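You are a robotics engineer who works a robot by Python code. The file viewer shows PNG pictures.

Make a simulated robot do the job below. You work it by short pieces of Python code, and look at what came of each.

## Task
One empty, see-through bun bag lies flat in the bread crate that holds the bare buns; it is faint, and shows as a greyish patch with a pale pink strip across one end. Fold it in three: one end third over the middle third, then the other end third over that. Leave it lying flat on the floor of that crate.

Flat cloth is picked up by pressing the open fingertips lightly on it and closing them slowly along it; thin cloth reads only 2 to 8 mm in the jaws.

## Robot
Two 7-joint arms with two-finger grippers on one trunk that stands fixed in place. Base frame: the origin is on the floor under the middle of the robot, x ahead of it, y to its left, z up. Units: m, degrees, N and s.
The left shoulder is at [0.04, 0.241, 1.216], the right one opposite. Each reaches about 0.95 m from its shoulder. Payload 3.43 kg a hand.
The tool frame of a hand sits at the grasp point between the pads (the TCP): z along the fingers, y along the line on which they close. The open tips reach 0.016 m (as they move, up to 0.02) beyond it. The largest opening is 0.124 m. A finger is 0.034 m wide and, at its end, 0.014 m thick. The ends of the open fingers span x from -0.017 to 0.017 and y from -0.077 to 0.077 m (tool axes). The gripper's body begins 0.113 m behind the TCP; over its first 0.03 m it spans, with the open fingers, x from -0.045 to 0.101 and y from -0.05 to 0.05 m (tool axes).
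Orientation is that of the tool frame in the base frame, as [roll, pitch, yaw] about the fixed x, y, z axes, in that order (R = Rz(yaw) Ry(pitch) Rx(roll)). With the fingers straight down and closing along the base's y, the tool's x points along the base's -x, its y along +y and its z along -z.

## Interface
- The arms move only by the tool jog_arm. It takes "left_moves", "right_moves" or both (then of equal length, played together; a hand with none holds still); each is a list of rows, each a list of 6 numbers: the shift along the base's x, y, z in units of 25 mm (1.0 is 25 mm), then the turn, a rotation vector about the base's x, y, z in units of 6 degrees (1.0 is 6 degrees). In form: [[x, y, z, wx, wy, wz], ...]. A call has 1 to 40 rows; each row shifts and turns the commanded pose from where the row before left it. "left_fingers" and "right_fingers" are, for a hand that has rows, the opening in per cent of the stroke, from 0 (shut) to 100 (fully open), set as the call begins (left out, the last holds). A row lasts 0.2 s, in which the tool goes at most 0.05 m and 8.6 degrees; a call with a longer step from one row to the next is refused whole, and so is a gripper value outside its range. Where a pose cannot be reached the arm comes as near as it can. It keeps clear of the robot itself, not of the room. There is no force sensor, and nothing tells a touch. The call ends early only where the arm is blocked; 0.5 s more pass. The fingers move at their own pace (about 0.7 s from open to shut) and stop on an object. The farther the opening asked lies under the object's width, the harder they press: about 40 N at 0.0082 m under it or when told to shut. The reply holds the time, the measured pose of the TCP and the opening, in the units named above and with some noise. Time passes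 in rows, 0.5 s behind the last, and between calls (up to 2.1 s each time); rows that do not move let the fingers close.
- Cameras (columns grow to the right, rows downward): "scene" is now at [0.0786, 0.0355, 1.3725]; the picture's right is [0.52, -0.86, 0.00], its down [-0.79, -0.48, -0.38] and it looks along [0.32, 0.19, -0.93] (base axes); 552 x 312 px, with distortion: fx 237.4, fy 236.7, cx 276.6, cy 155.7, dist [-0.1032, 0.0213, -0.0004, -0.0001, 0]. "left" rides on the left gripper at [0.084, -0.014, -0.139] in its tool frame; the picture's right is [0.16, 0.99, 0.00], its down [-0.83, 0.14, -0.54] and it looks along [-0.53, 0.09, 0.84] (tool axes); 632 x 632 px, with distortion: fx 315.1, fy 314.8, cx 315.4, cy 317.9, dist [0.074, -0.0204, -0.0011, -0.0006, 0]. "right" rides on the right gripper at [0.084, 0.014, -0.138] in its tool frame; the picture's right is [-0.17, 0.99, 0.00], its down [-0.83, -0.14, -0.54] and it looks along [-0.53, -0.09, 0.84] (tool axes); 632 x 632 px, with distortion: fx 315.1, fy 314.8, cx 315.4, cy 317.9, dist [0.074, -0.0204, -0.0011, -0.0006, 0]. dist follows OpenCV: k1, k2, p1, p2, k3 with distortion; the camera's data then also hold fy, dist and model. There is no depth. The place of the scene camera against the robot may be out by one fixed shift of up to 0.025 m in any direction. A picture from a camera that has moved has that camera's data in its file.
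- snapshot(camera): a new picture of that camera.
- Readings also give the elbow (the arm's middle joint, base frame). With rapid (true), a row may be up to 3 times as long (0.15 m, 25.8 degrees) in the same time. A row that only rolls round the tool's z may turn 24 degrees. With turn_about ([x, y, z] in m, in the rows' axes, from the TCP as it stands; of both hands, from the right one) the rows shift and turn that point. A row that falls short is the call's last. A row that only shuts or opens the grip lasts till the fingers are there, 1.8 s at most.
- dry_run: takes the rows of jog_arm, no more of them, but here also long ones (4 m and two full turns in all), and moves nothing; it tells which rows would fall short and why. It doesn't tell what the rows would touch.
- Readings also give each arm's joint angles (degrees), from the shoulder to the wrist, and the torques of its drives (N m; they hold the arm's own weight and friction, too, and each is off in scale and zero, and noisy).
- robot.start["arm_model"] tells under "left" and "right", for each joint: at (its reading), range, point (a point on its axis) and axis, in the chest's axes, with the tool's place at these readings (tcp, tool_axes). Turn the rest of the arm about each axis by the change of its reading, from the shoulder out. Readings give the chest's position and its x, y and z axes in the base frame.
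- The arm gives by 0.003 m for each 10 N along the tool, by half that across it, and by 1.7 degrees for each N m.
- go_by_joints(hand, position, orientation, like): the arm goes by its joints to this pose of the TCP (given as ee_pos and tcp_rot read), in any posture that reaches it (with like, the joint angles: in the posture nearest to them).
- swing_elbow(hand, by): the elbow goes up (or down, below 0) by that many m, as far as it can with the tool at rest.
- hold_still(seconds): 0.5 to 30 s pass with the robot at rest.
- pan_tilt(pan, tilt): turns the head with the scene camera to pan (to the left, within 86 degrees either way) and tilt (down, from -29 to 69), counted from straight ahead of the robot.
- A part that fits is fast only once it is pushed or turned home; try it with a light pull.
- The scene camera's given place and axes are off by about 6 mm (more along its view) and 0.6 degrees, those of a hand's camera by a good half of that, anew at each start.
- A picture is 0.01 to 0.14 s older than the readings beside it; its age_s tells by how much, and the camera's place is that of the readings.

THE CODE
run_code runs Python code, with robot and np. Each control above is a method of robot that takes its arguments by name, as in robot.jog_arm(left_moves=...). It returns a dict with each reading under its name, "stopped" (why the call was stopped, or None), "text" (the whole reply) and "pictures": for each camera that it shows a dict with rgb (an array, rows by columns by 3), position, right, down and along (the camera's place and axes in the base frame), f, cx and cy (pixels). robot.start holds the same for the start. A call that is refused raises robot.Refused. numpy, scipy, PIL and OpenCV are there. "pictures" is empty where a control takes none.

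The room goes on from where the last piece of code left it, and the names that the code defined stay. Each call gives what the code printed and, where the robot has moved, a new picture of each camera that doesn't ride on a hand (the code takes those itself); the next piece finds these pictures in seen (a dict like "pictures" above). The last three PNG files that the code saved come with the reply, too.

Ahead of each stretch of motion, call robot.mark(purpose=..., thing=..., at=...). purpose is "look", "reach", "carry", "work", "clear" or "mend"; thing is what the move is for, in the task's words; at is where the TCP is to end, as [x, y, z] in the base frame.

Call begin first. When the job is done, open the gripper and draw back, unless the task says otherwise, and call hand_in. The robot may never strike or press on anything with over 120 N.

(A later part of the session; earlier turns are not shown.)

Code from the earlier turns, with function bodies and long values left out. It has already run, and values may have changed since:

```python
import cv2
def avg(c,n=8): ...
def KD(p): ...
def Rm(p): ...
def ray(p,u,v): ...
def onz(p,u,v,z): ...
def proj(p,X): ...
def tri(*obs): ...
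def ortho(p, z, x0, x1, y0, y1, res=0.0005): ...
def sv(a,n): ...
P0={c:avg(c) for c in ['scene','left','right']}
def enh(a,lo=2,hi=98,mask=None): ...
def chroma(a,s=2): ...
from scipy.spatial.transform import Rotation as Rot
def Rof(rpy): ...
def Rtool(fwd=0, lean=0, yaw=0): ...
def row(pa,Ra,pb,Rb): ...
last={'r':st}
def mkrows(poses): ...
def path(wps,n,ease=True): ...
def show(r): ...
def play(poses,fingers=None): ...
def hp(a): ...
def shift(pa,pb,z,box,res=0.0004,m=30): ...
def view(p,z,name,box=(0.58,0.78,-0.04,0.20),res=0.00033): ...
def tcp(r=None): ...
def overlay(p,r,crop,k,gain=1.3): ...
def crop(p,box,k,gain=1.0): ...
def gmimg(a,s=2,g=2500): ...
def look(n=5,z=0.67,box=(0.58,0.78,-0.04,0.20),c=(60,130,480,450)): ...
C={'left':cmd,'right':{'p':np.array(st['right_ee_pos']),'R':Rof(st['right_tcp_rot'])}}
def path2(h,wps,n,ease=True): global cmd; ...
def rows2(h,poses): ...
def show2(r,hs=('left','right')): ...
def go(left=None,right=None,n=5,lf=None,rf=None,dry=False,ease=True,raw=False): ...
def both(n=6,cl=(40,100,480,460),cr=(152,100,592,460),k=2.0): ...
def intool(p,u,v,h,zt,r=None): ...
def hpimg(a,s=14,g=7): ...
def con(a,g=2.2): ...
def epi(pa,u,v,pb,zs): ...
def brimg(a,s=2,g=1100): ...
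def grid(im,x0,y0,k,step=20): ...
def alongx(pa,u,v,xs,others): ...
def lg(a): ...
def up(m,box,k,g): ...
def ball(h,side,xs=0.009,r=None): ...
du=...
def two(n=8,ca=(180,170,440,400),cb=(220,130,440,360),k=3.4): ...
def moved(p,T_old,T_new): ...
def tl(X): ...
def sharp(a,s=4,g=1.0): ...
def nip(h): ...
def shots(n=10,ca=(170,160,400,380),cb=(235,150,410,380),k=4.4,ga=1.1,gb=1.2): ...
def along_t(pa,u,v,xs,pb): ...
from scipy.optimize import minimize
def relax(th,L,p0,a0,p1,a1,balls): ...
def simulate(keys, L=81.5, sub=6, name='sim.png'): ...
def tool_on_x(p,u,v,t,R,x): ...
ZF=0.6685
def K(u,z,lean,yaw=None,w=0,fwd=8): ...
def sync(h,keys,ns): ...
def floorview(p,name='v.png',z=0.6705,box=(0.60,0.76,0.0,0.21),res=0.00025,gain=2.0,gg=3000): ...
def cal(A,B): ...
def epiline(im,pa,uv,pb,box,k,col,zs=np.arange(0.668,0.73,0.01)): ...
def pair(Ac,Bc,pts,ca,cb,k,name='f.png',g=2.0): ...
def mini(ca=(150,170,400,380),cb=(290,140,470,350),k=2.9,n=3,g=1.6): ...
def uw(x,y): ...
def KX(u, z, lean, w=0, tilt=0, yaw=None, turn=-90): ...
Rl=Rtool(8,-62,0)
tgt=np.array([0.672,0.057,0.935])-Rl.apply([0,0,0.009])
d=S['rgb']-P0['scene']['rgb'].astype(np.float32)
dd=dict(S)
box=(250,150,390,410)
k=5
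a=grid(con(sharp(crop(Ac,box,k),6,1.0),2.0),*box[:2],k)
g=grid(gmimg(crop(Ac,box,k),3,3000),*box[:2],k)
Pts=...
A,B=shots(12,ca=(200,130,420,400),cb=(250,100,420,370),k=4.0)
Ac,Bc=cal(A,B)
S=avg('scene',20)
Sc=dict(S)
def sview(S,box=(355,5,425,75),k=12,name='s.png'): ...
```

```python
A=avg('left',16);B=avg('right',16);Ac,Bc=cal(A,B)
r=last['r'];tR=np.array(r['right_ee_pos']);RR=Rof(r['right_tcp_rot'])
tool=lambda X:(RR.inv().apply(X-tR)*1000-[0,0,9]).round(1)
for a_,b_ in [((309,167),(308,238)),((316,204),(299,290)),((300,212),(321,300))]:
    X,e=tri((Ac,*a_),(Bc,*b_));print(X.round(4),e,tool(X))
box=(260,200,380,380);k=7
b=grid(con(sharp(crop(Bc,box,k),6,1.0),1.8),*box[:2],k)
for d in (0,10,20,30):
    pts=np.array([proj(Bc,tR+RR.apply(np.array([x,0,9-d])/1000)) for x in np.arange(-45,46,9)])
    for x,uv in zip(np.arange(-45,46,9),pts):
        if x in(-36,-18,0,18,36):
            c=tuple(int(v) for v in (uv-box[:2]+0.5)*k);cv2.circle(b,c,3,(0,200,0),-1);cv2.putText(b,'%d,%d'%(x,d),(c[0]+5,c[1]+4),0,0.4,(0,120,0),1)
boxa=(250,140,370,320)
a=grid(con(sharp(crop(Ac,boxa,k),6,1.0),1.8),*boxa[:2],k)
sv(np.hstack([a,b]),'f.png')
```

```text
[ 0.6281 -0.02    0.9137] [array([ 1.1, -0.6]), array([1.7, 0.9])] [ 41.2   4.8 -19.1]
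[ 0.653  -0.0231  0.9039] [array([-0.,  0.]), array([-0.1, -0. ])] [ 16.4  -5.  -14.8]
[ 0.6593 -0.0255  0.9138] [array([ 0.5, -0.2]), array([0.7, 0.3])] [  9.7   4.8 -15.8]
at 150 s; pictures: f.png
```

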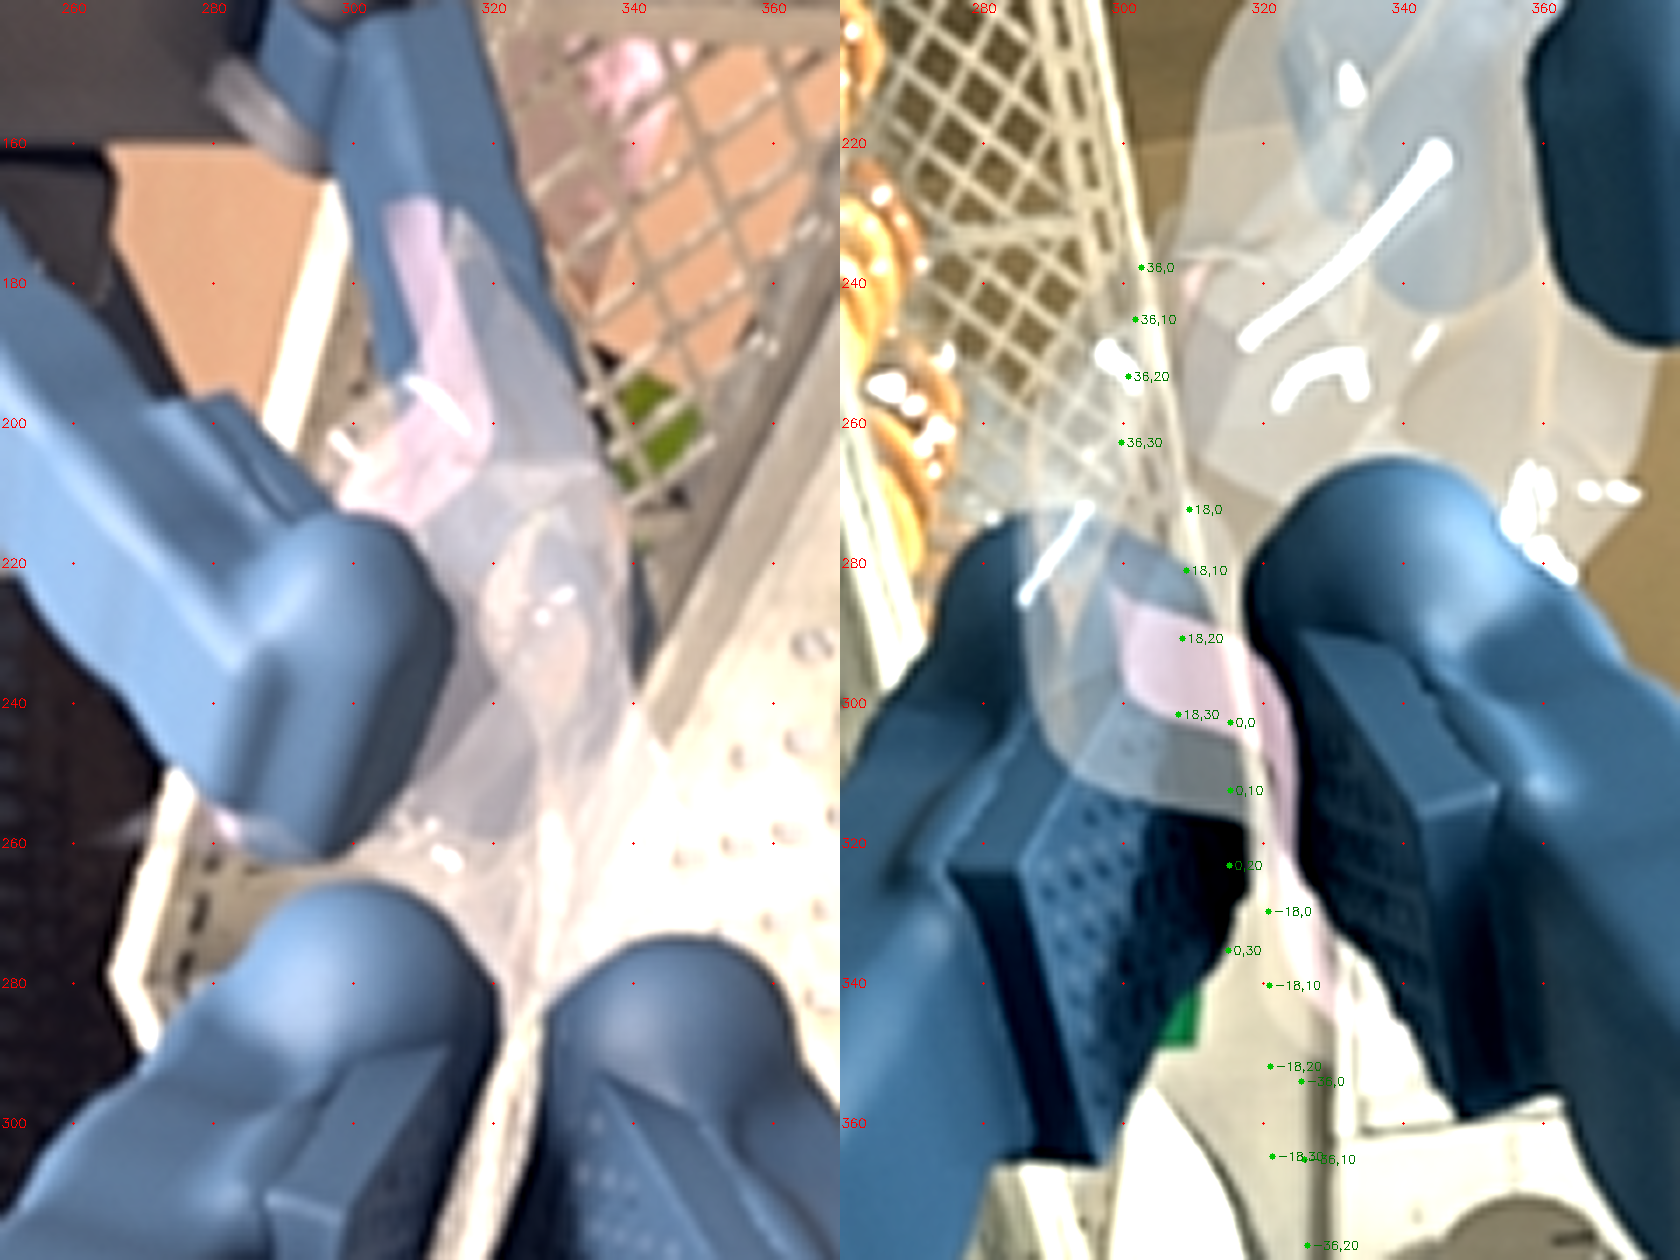

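```python
Rr_=C['right']['R'];p0=C['right']['p'].copy();p1=p0+np.array([-0.0015,-0.014,0.0005])
robot.mark(purpose='reach',thing='pink end of the bun bag',at=p1.round(3).tolist())
ps=[(p0,Rr_)]*4+[(p0+(p1-p0)*s,Rr_) for s in (0.3,0.75,1.0)]
go(right=ps,raw=True,rf=12)
A=avg('left',10);B=avg('right',10);Ac,Bc=cal(A,B)
def rview(Ac,Bc,box=(260,200,380,380),boxa=(250,140,370,320),k=6):
    r=last['r'];tR=np.array(r['right_ee_pos']);RR=Rof(r['right_tcp_rot'])
    b=grid(con(sharp(crop(Bc,box,k),6,1.0),1.8),*box[:2],k)
    for d in (0,10,20,30):
        for x in(-36,-18,0,18,36):
            uv=proj(Bc,tR+RR.apply(np.array([x,0,9-d])/1000))
            c=tuple(int(v) for v in (uv-box[:2]+0.5)*k);cv2.circle(b,c,3,(0,200,0),-1);cv2.putText(b,'%d,%d'%(x,d),(c[0]+5,c[1]+4),0,0.4,(0,120,0),1)
    a=grid(con(sharp(crop(Ac,boxa,k),6,1.0),1.8),*boxa[:2],k)
    sv(np.hstack([a,b]),'f.png')
rview(Ac,Bc)
```

```text
t 152.7 stopped None
  right [0.6697, -0.0335, 0.9087] err mm [-0.8  0.5  0.2] rot err [ 0.   0.2 -0.2] open 0.0156 tau [21.33, 2.22, 5.27, 7.25] q [37.4, 17.8, -29.5, 60.1, 138.1, -69.2, 18.7] elb [0.2784, -0.3397, 0.9525]
at 153 s; pictures: scene, f.png
```

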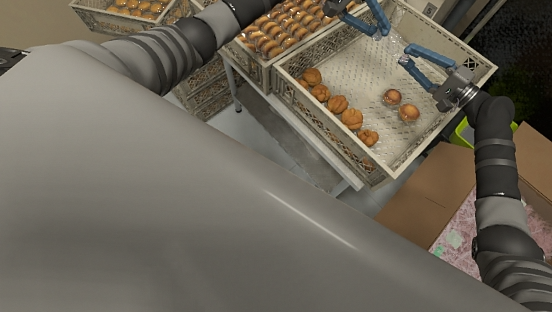

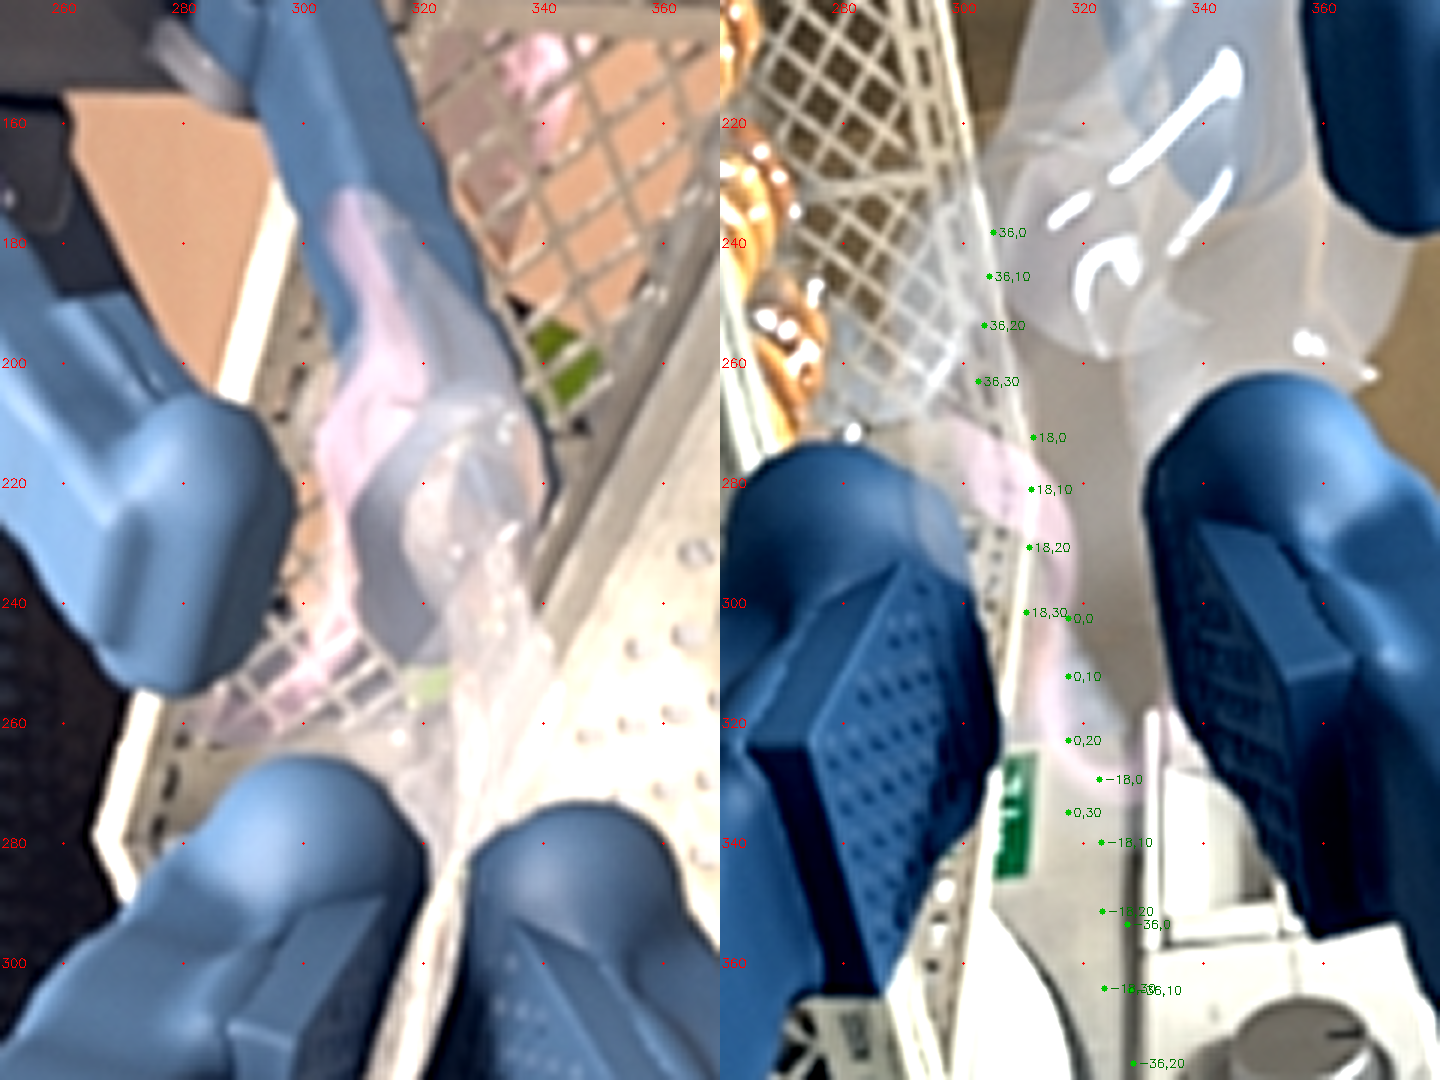

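```python
go(n=1,rf=0)
A=avg('left',10);B=avg('right',10);Ac,Bc=cal(A,B);rview(Ac,Bc)
r=last['r']
nl=np.array(r['left_ee_pos'])+Rof(r['left_tcp_rot']).apply([0,0,0.009]);nr=np.array(r['right_ee_pos'])+Rof(r['right_tcp_rot']).apply([0,0,0.009])
print(nl,nr,np.linalg.norm(nl-nr),nip('left'),nip('right'))
```

```text
t 156.2 stopped None
  right [0.6695, -0.0332, 0.9086] err mm [-1.   0.8  0.1] rot err [ 0.   0.2 -0.2] open 0.0013 tau [20.81, 2.03, 5.27, 7.48] q [37.4, 17.8, -29.5, 60.1, 138.1, -69.2, 18.7] elb [0.2789, -0.3366, 0.9503]
[0.67255359 0.05563291 0.93741224] [ 0.67200992 -0.02456277  0.90828591] 0.08532283496798111 [0.672 0.057 0.935] [ 0.67297998 -0.02535402  0.90818896]
at 157 s; pictures: scene, f.png
```

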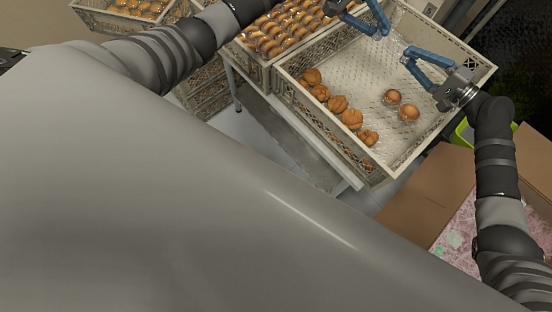

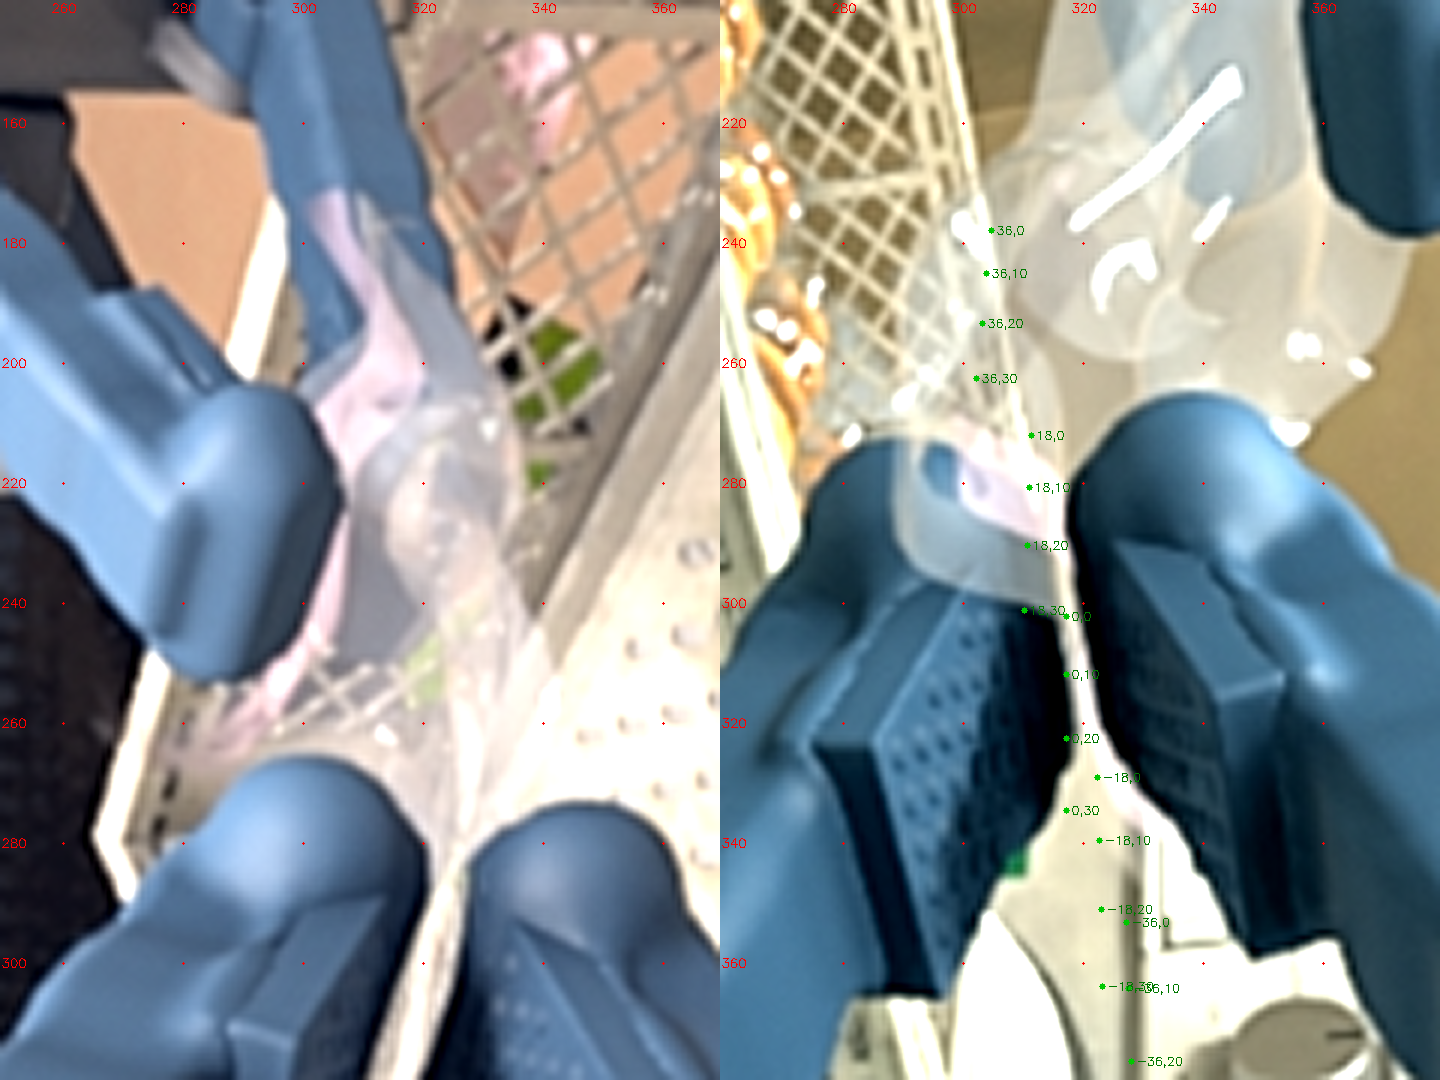

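```python
def relaxp(th,rest,kk,L,p0,a0,p1,a1,balls,floor=0.0,ky=1/40):
    N=len(th);ds=L/N;dy=ky*ds
    def f(th):
        c,s=np.cos(th),np.sin(th)
        P=p0+np.cumsum(np.stack([c,s],1)*ds,0)
        d=np.diff(np.r_[a0,th,a1])-rest
        ad=np.abs(d);hard=0.06
        e=np.where(ad<dy,0.5*d*d,dy*ad-0.5*dy*dy+0.5*hard*(ad-dy)**2);de=np.where(ad<dy,d,np.sign(d)*(dy+hard*(ad-dy)))
        E=(kk*e).sum()/ds;m=kk*de/ds;g=m[:-1]-m[1:]
        G=np.zeros((N,2));K_=0.5
        e=P[-1]-p1;E+=0.5*K_*e@e;G[-1]+=K_*e
        v=np.minimum(P[:,1]-floor,0);E+=0.5*K_*0.3*(v*v).sum();G[:,1]+=K_*0.3*v
        for b in balls:
            q=P-b;n=np.linalg.norm(q,axis=1);v=np.minimum(n-9.3,0);E+=0.5*K_*0.3*(v*v).sum();G+=K_*0.3*(v/n)[:,None]*q
        Gc=np.cumsum(G[::-1],0)[::-1]
        return E,g+ds*(-s*Gc[:,0]+c*Gc[:,1])
    o=minimize(f,th,jac=True,method='BFGS',options={'maxiter':2000,'gtol':1e-7});th=o.x
    d=np.diff(np.r_[a0,th,a1])-rest
    rest=rest+np.sign(d)*np.maximum(np.abs(d)-dy,0)*(1-0.06)
    return th,rest,np.vstack([p0,p0+np.cumsum(np.stack([np.cos(th),np.sin(th)],1)*ds,0)])
def simp(keys,L=88.5,N=22,weak=0.5,ky=1/40,sub=6,show=None):
    keys=np.array(keys,float);ds=L/N;s_=np.arange(N+1)*ds
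    kk=np.where(s_<28,weak,1.0);rest=np.zeros(N+1);idx=(s_>12)&(s_<30);rest[idx]=np.radians(30)/idx.sum()
    th=None;tiles=[]
    for i in range(len(keys)):
        for t_ in ([1.] if i==0 else np.arange(1,sub+1)/sub):
            k_=keys[i] if i==0 else keys[i-1]*(1-t_)+keys[i]*t_
            p0_,p1_=k_[0:2],k_[3:5];la,lf=np.radians(k_[2]),np.radians(k_[5]);a0=la-np.pi/2;a1=lf+np.pi/2
            balls=[p+s*9.9*np.array([np.cos(l),np.sin(l)]) for p,l in((p0_,la),(p1_,lf)) for s in(-1,1)]
            if th is None: th=a0+np.cumsum(rest)[:-1]
            th,rest,P=relaxp(th,rest,kk,L,p0_,a0,p1_,a1,balls,ky=ky)
        if show is not None and i not in show: continue
        im=np.full((260,400,3),255,np.uint8);off=np.array([min(k_[0],0),max(0,min(k_[1],k_[4])-30)])
        px=lambda q:(np.array([70,240])+(np.array(q)-off)*[3.2,-3.2]).astype(np.int32)
        if off[1]==0: cv2.line(im,(0,240),(440,240),(0,0,0),1)
        cv2.polylines(im,[px(P)],False,(200,0,0),2)
        for b in balls: cv2.circle(im,tuple(int(v) for v in px(b)),30,(0,0,200),1)
        for s0 in (28,69.5): cv2.circle(im,tuple(int(v) for v in px([np.interp(s0,s_,P[:,0]),np.interp(s0,s_,P[:,1])])),4,(0,150,0),-1)
        cv2.putText(im,str(keys[i].tolist()),(4,14),0,0.42,(0,0,0),1);tiles.append(im)
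    while len(tiles)%4: tiles.append(tiles[0]*0+255)
    print(np.degrees(rest).round())
    return np.vstack([np.hstack(tiles[i:i+4]) for i in range(0,len(tiles),4)])
k0=[[-47,240,88,33,269,-62],[-25,165,68,50,185,-40],[-6,72,52,60,92,-14],[0,21,45,59,47,0]]
kf=[[0,21,45,50,42,6],[0,21,45,47.5,32,10],[0,21,45,46,22,11],[0,21,45,46.5,16,11],[0,21,45,47.5,12.5,11],[0,21,45,50,10.5,2]]
sv(np.vstack([simp(k0+kf,show=[1,2,3,4,5,6,7,9]),simp(k0+kf,weak=0.3,ky=1/80,show=[1,2,3,4,5,6,7,9])]),'sim.png')
S0=P0['scene']
for uv in [(273,71),(373,188),(495,68)]: print(onz(S0,*uv,0.825))
```

```text
[ 12.   0.   0.   6.   6.   6.   8.   6.   0.   0.   3.   0.   0.  10.
   6.   3.  12. 153.   0.   0. -52. -25.   1.]
[  7.   0.   0.   6.   4.   2.   5.   6.   0.   0.   9.   3.  -1.   3.
   7.   2.   5. 159.   3.   0. -58. -18.  -1.]
[0.49420663 0.29917188 0.825     ]
[ 0.31605006 -0.09145332  0.825     ]
[ 0.90560439 -0.30282551  0.825     ]
at 157 s; pictures: sim.png
```

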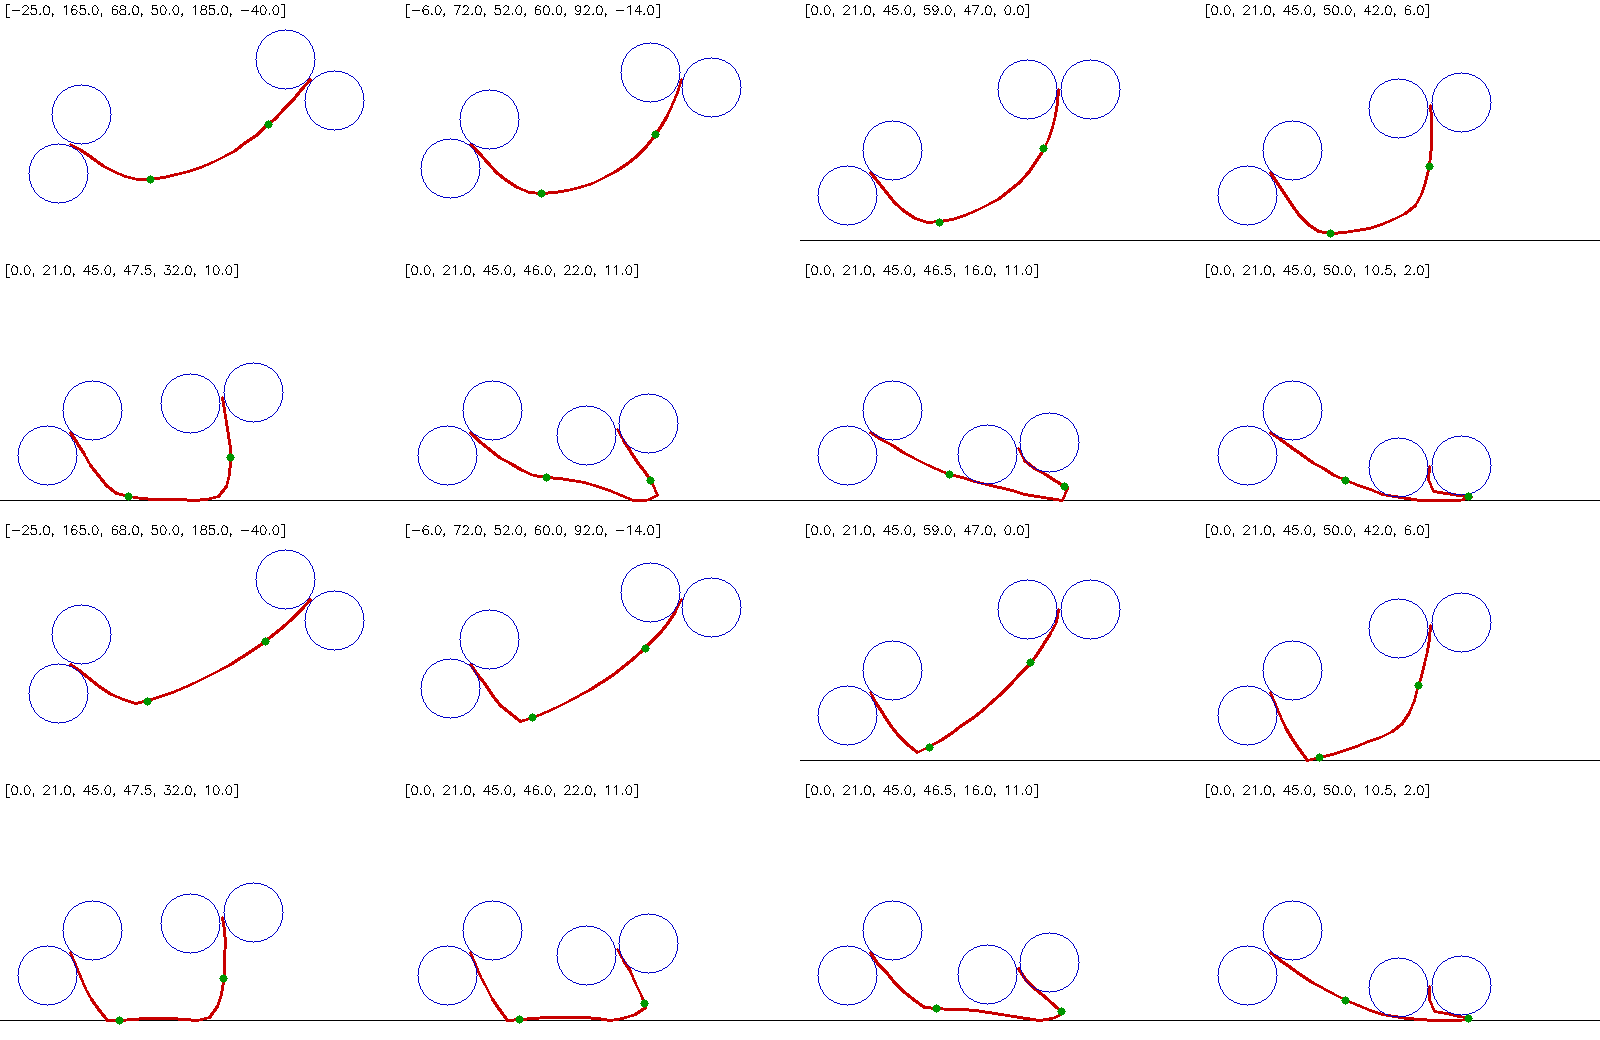

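```python
k0=[[-47,240,88,33,269,-62],[-25,165,68,54,180,-42],[-6,72,52,66,84,-18],[0,21,45,66,36,-8]]
kf=[[0,21,45,61,27,3],[0,21,45,55,22,9],[0,21,45,50,18,11],[0,21,45,48.5,13.5,11],[0,21,45,50,10.5,2]]
ims=[simp(k0+kf,show=[1,2,3,4,5,6,7,8]),simp(k0+kf,weak=0.3,ky=1/80,show=[1,2,3,4,5,6,7,8]),simp(k0+kf,weak=0.3,ky=1/20,show=[1,2,3,4,5,6,7,8])]
sv(np.vstack(ims),'sim.png')
```

```text
[  4.   0.   0.   6.   6.   6.   6.   6.   0.   0.   1.   5.   0.   0.
   0.  11.   8. 151.   0.   0. -16. -62.  14.]
[-18.  -0.   0.   6.   6.   6.  50.   6.   0.   0.   0.   0.   0.   0.
   3.   7.   3.   7. 149.   1. -22. -15. -18.]
[ -9. -11. -12. -14. -13.  75.  86.   6.   0.   0.   0.   0.   0.   0.
   0.   0.   0.  34.   4.  65.   0.  10.   0.]
at 157 s; pictures: sim.png
```

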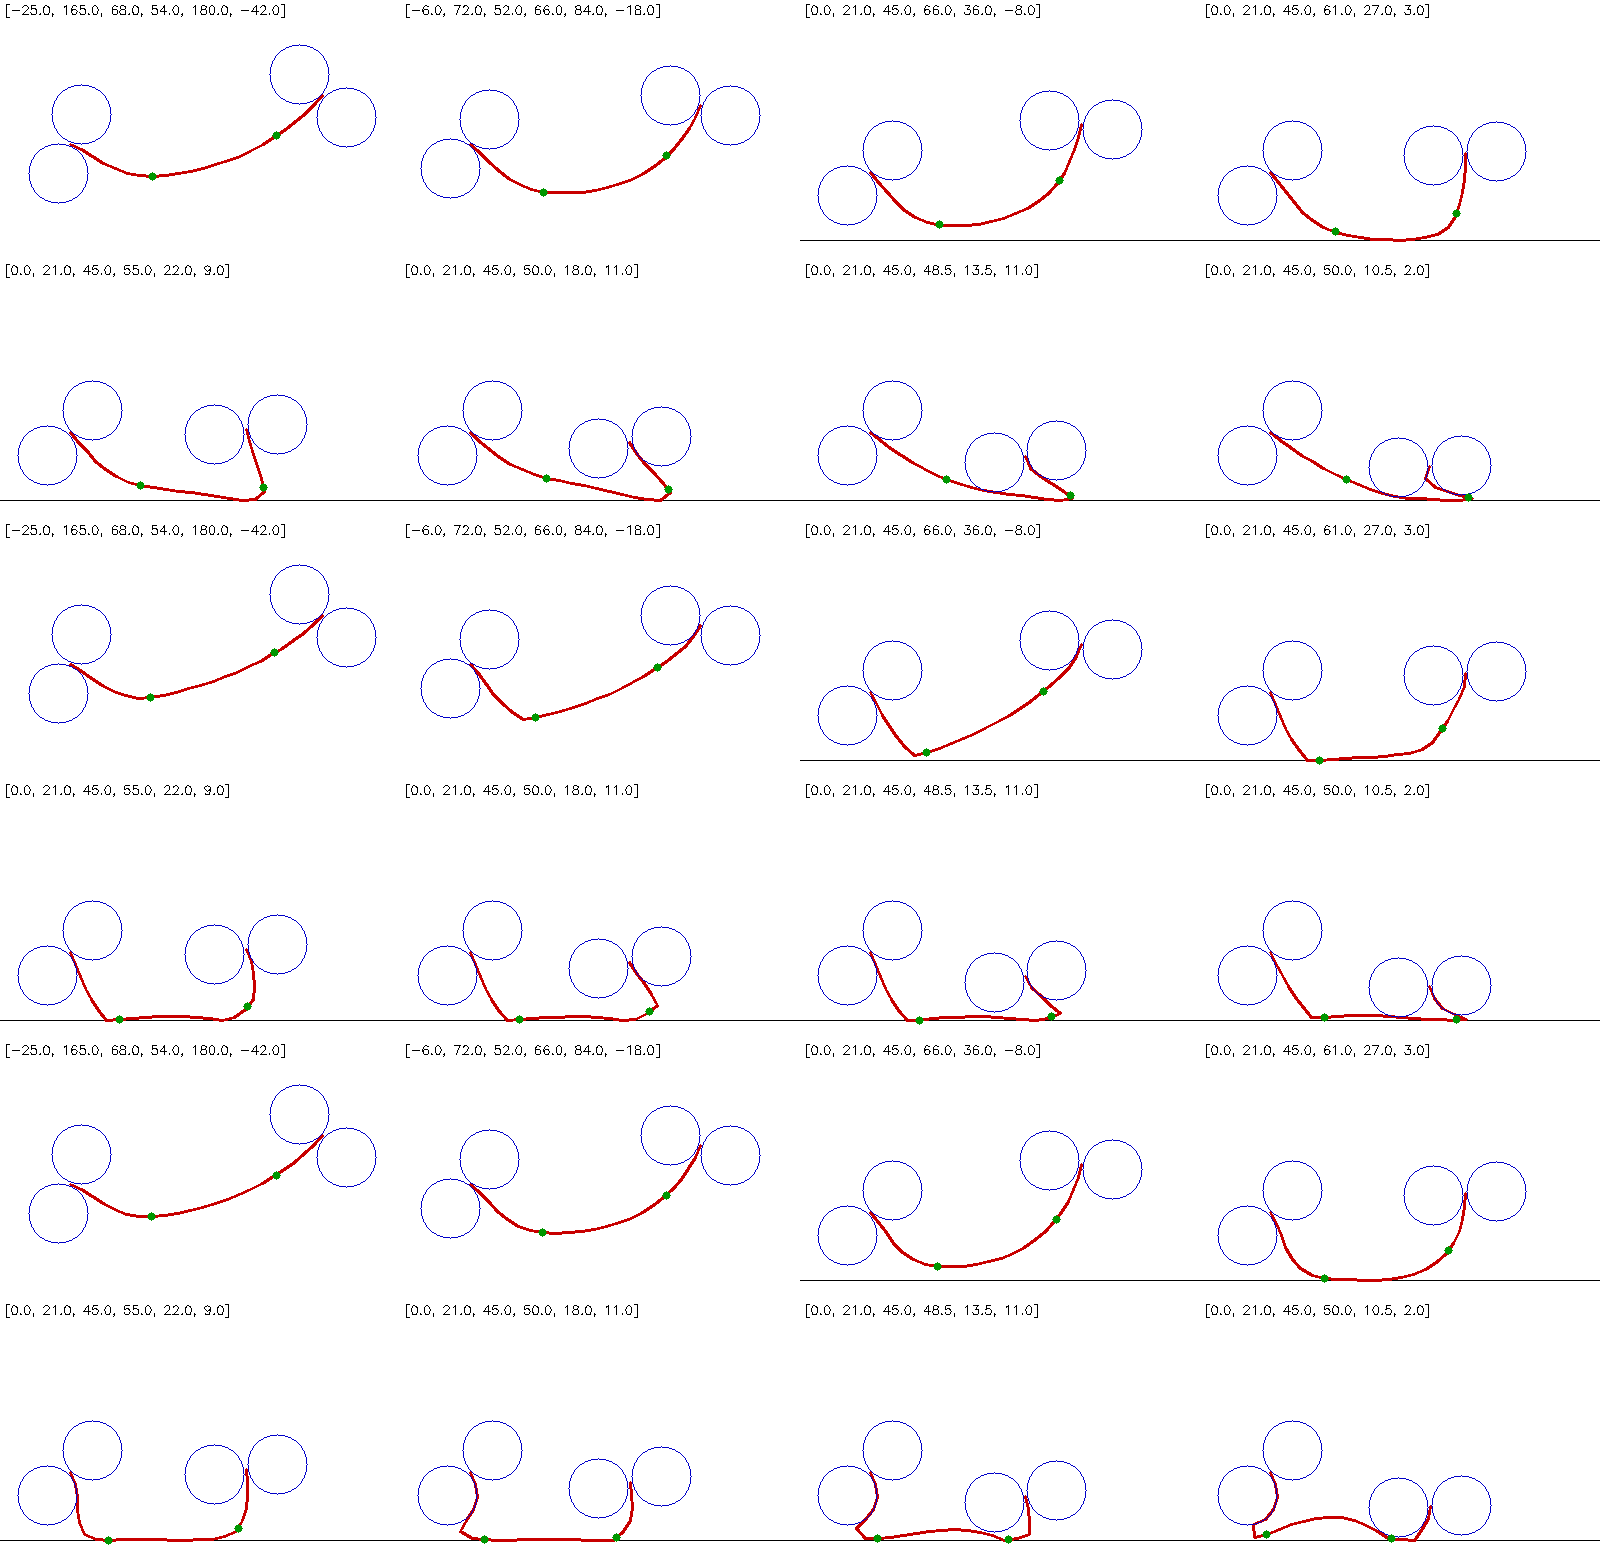

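```python
k0=[[-47,240,88,33,269,-62],[-25,165,68,52,184,-40],[-6,72,52,62,90,-15],[0,21,45,61,44,0]]
kf=[[0,21,45,53,38,8],[0,21,45,48.5,29,11],[0,21,45,46.5,21,11],[0,21,45,47,14,11],[0,21,45,49.5,10.5,2]]
ims=[simp(k0+kf,show=[1,2,3,4,5,6,7,8]),simp(k0+kf,weak=0.3,ky=1/80,show=[1,2,3,4,5,6,7,8]),simp(k0+kf,weak=0.3,ky=1/20,show=[1,2,3,4,5,6,7,8])]
sv(np.vstack(ims),'sim.png')
FR={'O':np.array([0.674,0.022,ZF]),'yaw':-4}
def KK(u,z,lean,oy,w=0,fwd=8,fy=None):
    Rz=Rot.from_euler('z',FR['yaw'] if fy is None else fy,degrees=True);R_=Rtool(fwd,lean,oy)
    n_=FR['O']+Rz.apply(np.array([w,u,z])/1000)
    return (n_-R_.apply([0,0,0.009]),R_)
Lk=[KK(52,184,-40,-1,w=-1,fy=-1),KK(62,90,-15,-3,w=0,fy=-3,fwd=9),KK(61,44,0,-4,fwd=10)]
Rk=[KK(-25,165,68,-9,w=-1,fy=-1),KK(-6,72,52,-11,fy=-3),KK(0,21,45,-12)]
Lf=[KK(k[3],k[4],k[5],-4,fwd=11) for k in kf]
ns=[6,6,5]
pl=sync('left',Lk+Lf,ns+[3,2,2,2,3]);pr=sync('right',Rk+[Rk[-1]]*5,ns+[3,2,2,2,3])
go(left=pl,right=pr,raw=True,dry=True)
def wallclear(p,R_):
    # clearance of the hand's body to the side walls below the rim
    pts=[(x,y,z) for x in(-0.045,0.101) for y in(-0.056,0.056) for z in np.arange(-0.113,-0.15,-0.01)]+[(x,y,z) for x in (-0.04,0.04) for y in (-0.045,0.045) for z in np.arange(-0.15,-0.28,-0.01)]
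    X=p+R_.apply(np.array(pts));d=X[:,0]*0.37+X[:,1]*0.93;dz=np.maximum(X[:,2]-0.825,0)
    cl=np.where(dz>0,np.hypot(np.maximum(0.454-d,0),dz),0.454-d);cr=np.where(dz>0,np.hypot(np.maximum(d-0.043,0),dz),d-0.043)
    return round(cl.min()*1000),round(cr.min()*1000)
for a_,b_ in zip(pl,pr):
    na=a_[0]+a_[1].apply([0,0,0.009]);nb=b_[0]+b_[1].apply([0,0,0.009])
    print(na.round(4),nb.round(4),round(np.linalg.norm(na-nb)*1000,1),wallclear(*a_)[0],wallclear(*b_)[1])
```

```text
[  8.   0.   0.   6.   6.   6.  11.   6.   0.   0.   0.   2.   0.   0.
  11.   3.  21. 150.   0.   0. -51. -23.  -2.]
[  7.   0.   0.   6.   5.   2.   7.   6.   0.   0.   5.   5.   0.  -1.
   8.   2.   6. 153.  13.   0. -55. -16.  -6.]
[ -2.   0.   0.   6.   6.   9.  12.   6.   0.   0.   0.   0.   0.   0.
   0.  10.  39. 141.   0.   0. -35. -35.  -1.]
every row is in reach
[0.6722 0.0604 0.922 ] [ 0.6728 -0.0214  0.897 ] 85.5 117 35
[0.6725 0.0636 0.9088] [ 0.6727 -0.0175  0.8853] 84.4 112 34
[0.6728 0.0666 0.8951] [ 0.6726 -0.0137  0.8731] 83.3 107 32
[0.6732 0.0694 0.8812] [ 0.6726 -0.01    0.8603] 82.1 101 32
[0.6735 0.0719 0.867 ] [ 0.6726 -0.0064  0.8471] 80.8 96 32
[0.6739 0.074  0.8525] [ 0.6726 -0.003   0.8335] 79.3 89 33
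[0.6744 0.076  0.8369] [6.726e-01 6.000e-04 8.188e-01] 77.6 83 31
[0.675  0.0781 0.8202] [0.6728 0.0043 0.8027] 75.9 76 27
[0.6757 0.08   0.8031] [0.6731 0.0079 0.7859] 74.2 68 23
[0.6763 0.0817 0.7866] [0.6733 0.0112 0.7695] 72.7 61 20
[0.6769 0.083  0.7714] [0.6735 0.0139 0.754 ] 71.3 56 18
[0.6772 0.0839 0.7585] [0.6737 0.016  0.7405] 70.3 55 19
[0.6775 0.0842 0.7469] [0.6738 0.0178 0.7274] 69.3 53 15
[0.6778 0.0842 0.7355] [0.6739 0.0195 0.7139] 68.4 54 12
[0.678  0.0839 0.7255] [0.6739 0.0209 0.7017] 67.5 56 9
[0.6782 0.0835 0.7175] [0.674  0.0218 0.693 ] 66.5 61 9
[0.6783 0.0829 0.7125] [0.674  0.022  0.6895] 65.2 67 13
[0.6782 0.081  0.7102] [0.674  0.022  0.6895] 62.6 75 13
[0.6779 0.0778 0.7086] [0.674  0.022  0.6895] 59.1 84 13
[0.6777 0.0749 0.7065] [0.674  0.022  0.6895] 55.7 93 13
[0.6775 0.0723 0.7023] [0.674  0.022  0.6895] 52.0 98 13
[0.6774 0.0704 0.6975] [0.674  0.022  0.6895] 49.2 103 13
[0.6773 0.069  0.6934] [0.674  0.022  0.6895] 47.3 104 13
[0.6772 0.0684 0.6895] [0.674  0.022  0.6895] 46.5 104 13
[0.6773 0.0685 0.6855] [0.674  0.022  0.6895] 46.8 104 13
[0.6773 0.0689 0.6825] [0.674  0.022  0.6895] 47.5 104 13
[0.6773 0.0692 0.6808] [0.674  0.022  0.6895] 48.1 97 13
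[0.6774 0.0701 0.6795] [0.674  0.022  0.6895] 49.2 89 13
[0.6775 0.0714 0.679 ] [0.674  0.022  0.6895] 50.6 82 13
at 159 s; pictures: scene, sim.png
```

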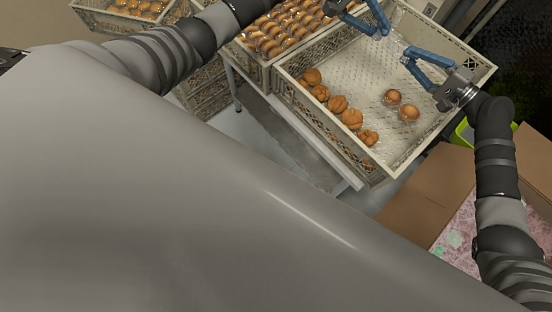

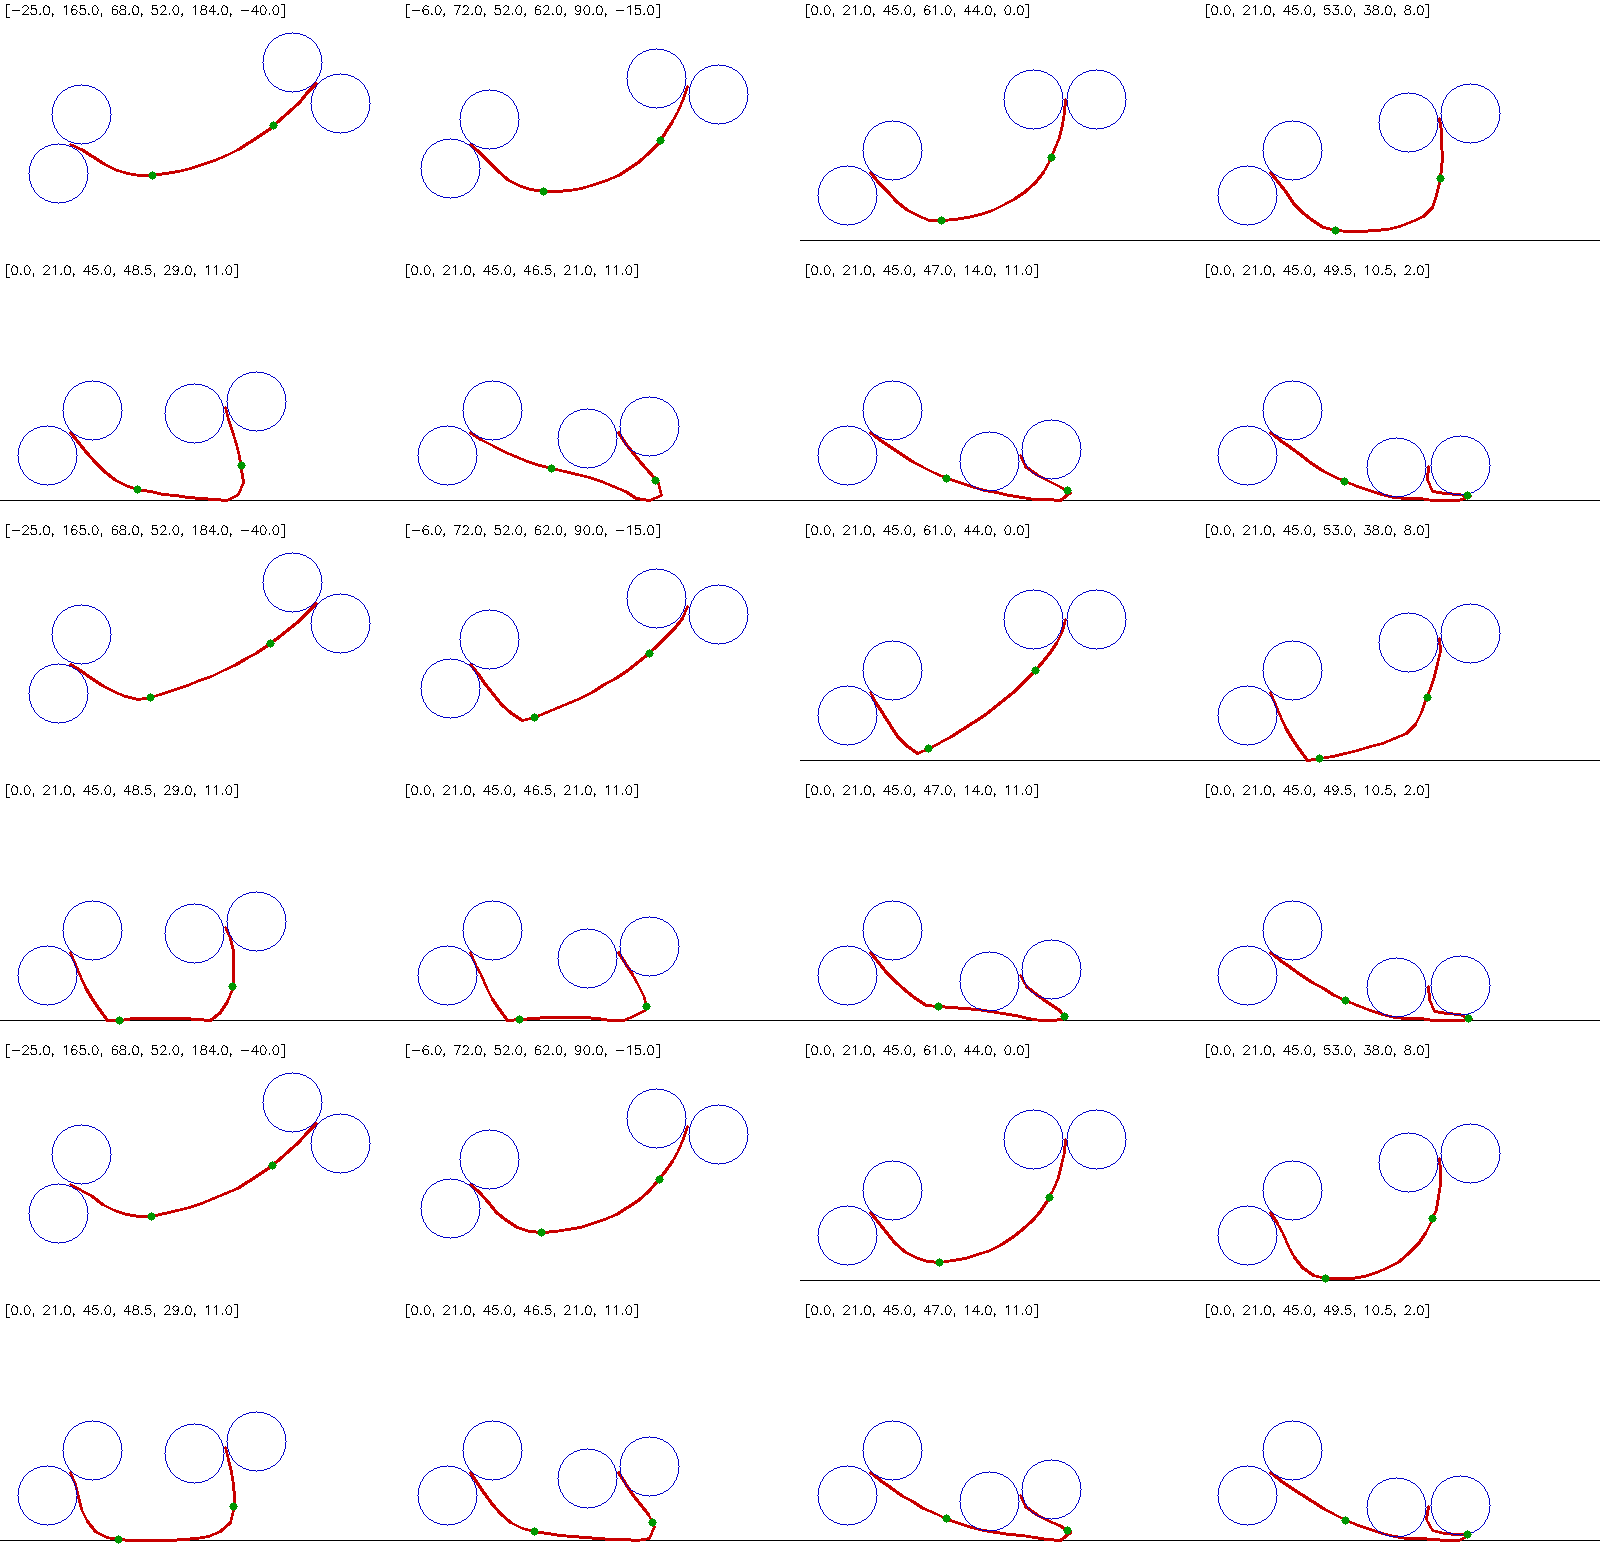

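```python
for y_,l_ in((-0.005,38),(0.062,50)):
    R_=Rtool(8,l_,-8);print(wallclear(np.array([0.672,y_,0.689])-R_.apply([0,0,0.009]),R_))
FR={'O':np.array([0.675,0.030,ZF]),'yaw':-4}
Lk=[KK(53,183,-39,-1,w=-1.5,fy=-1),KK(66,88,-15,-3,w=0,fy=-3,fwd=9),KK(61,44,0,-4,fwd=10)]
Rk=[KK(-24,165,66,-9,w=-1.5,fy=-1),KK(-2,72,49,-11,fy=-3),KK(0,21,45,-12)]
ns=[6,6,5]
pl=sync('left',Lk,ns);pr=sync('right',Rk,ns)
cl=[(wallclear(*a_)[0],wallclear(*b_)[1]) for a_,b_ in zip(pl,pr)];print(cl)
print([round(np.linalg.norm(a_[0]+a_[1].apply([0,0,0.009])-b_[0]-b_[1].apply([0,0,0.009]))*1000,1) for a_,b_ in zip(pl,pr)])
assert min(c[1] for c in cl)>=16
robot.mark(purpose='carry',thing='bun bag',at=pl[-1][0].round(3).tolist())
go(left=pl,right=pr,raw=True)
A,B=shots(10,ca=(170,170,420,420),cb=(230,130,430,380),k=4.0);Ac,Bc=cal(A,B)
```

```text
(237, 20)
(201, 12)
[(117, 37), (112, 37), (107, 38), (102, 39), (96, 40), (90, 43), (83, 43), (74, 40), (65, 38), (56, 36), (50, 36), (46, 37), (44, 32), (45, 28), (48, 24), (53, 21), (60, 18)]
[np.float64(85.4), np.float64(84.3), np.float64(83.2), np.float64(82.0), np.float64(80.6), np.float64(79.1), np.float64(77.1), np.float64(75.0), np.float64(72.9), np.float64(71.2), np.float64(70.1), np.float64(69.9), np.float64(69.5), np.float64(68.8), np.float64(67.8), np.float64(66.5), np.float64(65.2)]
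t 163.1 stopped None
  left [0.6764, 0.091, 0.7228] err mm [-1.3  0.   1.4] rot err [-0.2  0.   0.1] open 0.0015 tau [27.03, 0.1, 7.12, 5.74] q [58.0, 8.4, -66.8, 48.6, 74.9, -86.7, 58.8] elb [0.3572, 0.2679, 1.0302]
  right [0.6727, 0.0219, 0.6965] err mm [ 0.2 -2.2  0.7] rot err [-0.2 -0.2  0.1] open 0.0013 tau [22.86, -1.74, 4.83, 6.26] q [46.4, 8.9, -56.2, 45.1, 95.6, -50.4, 36.1] elb [0.3162, -0.2725, 0.9749]
at 164 s; pictures: scene, f.png
```

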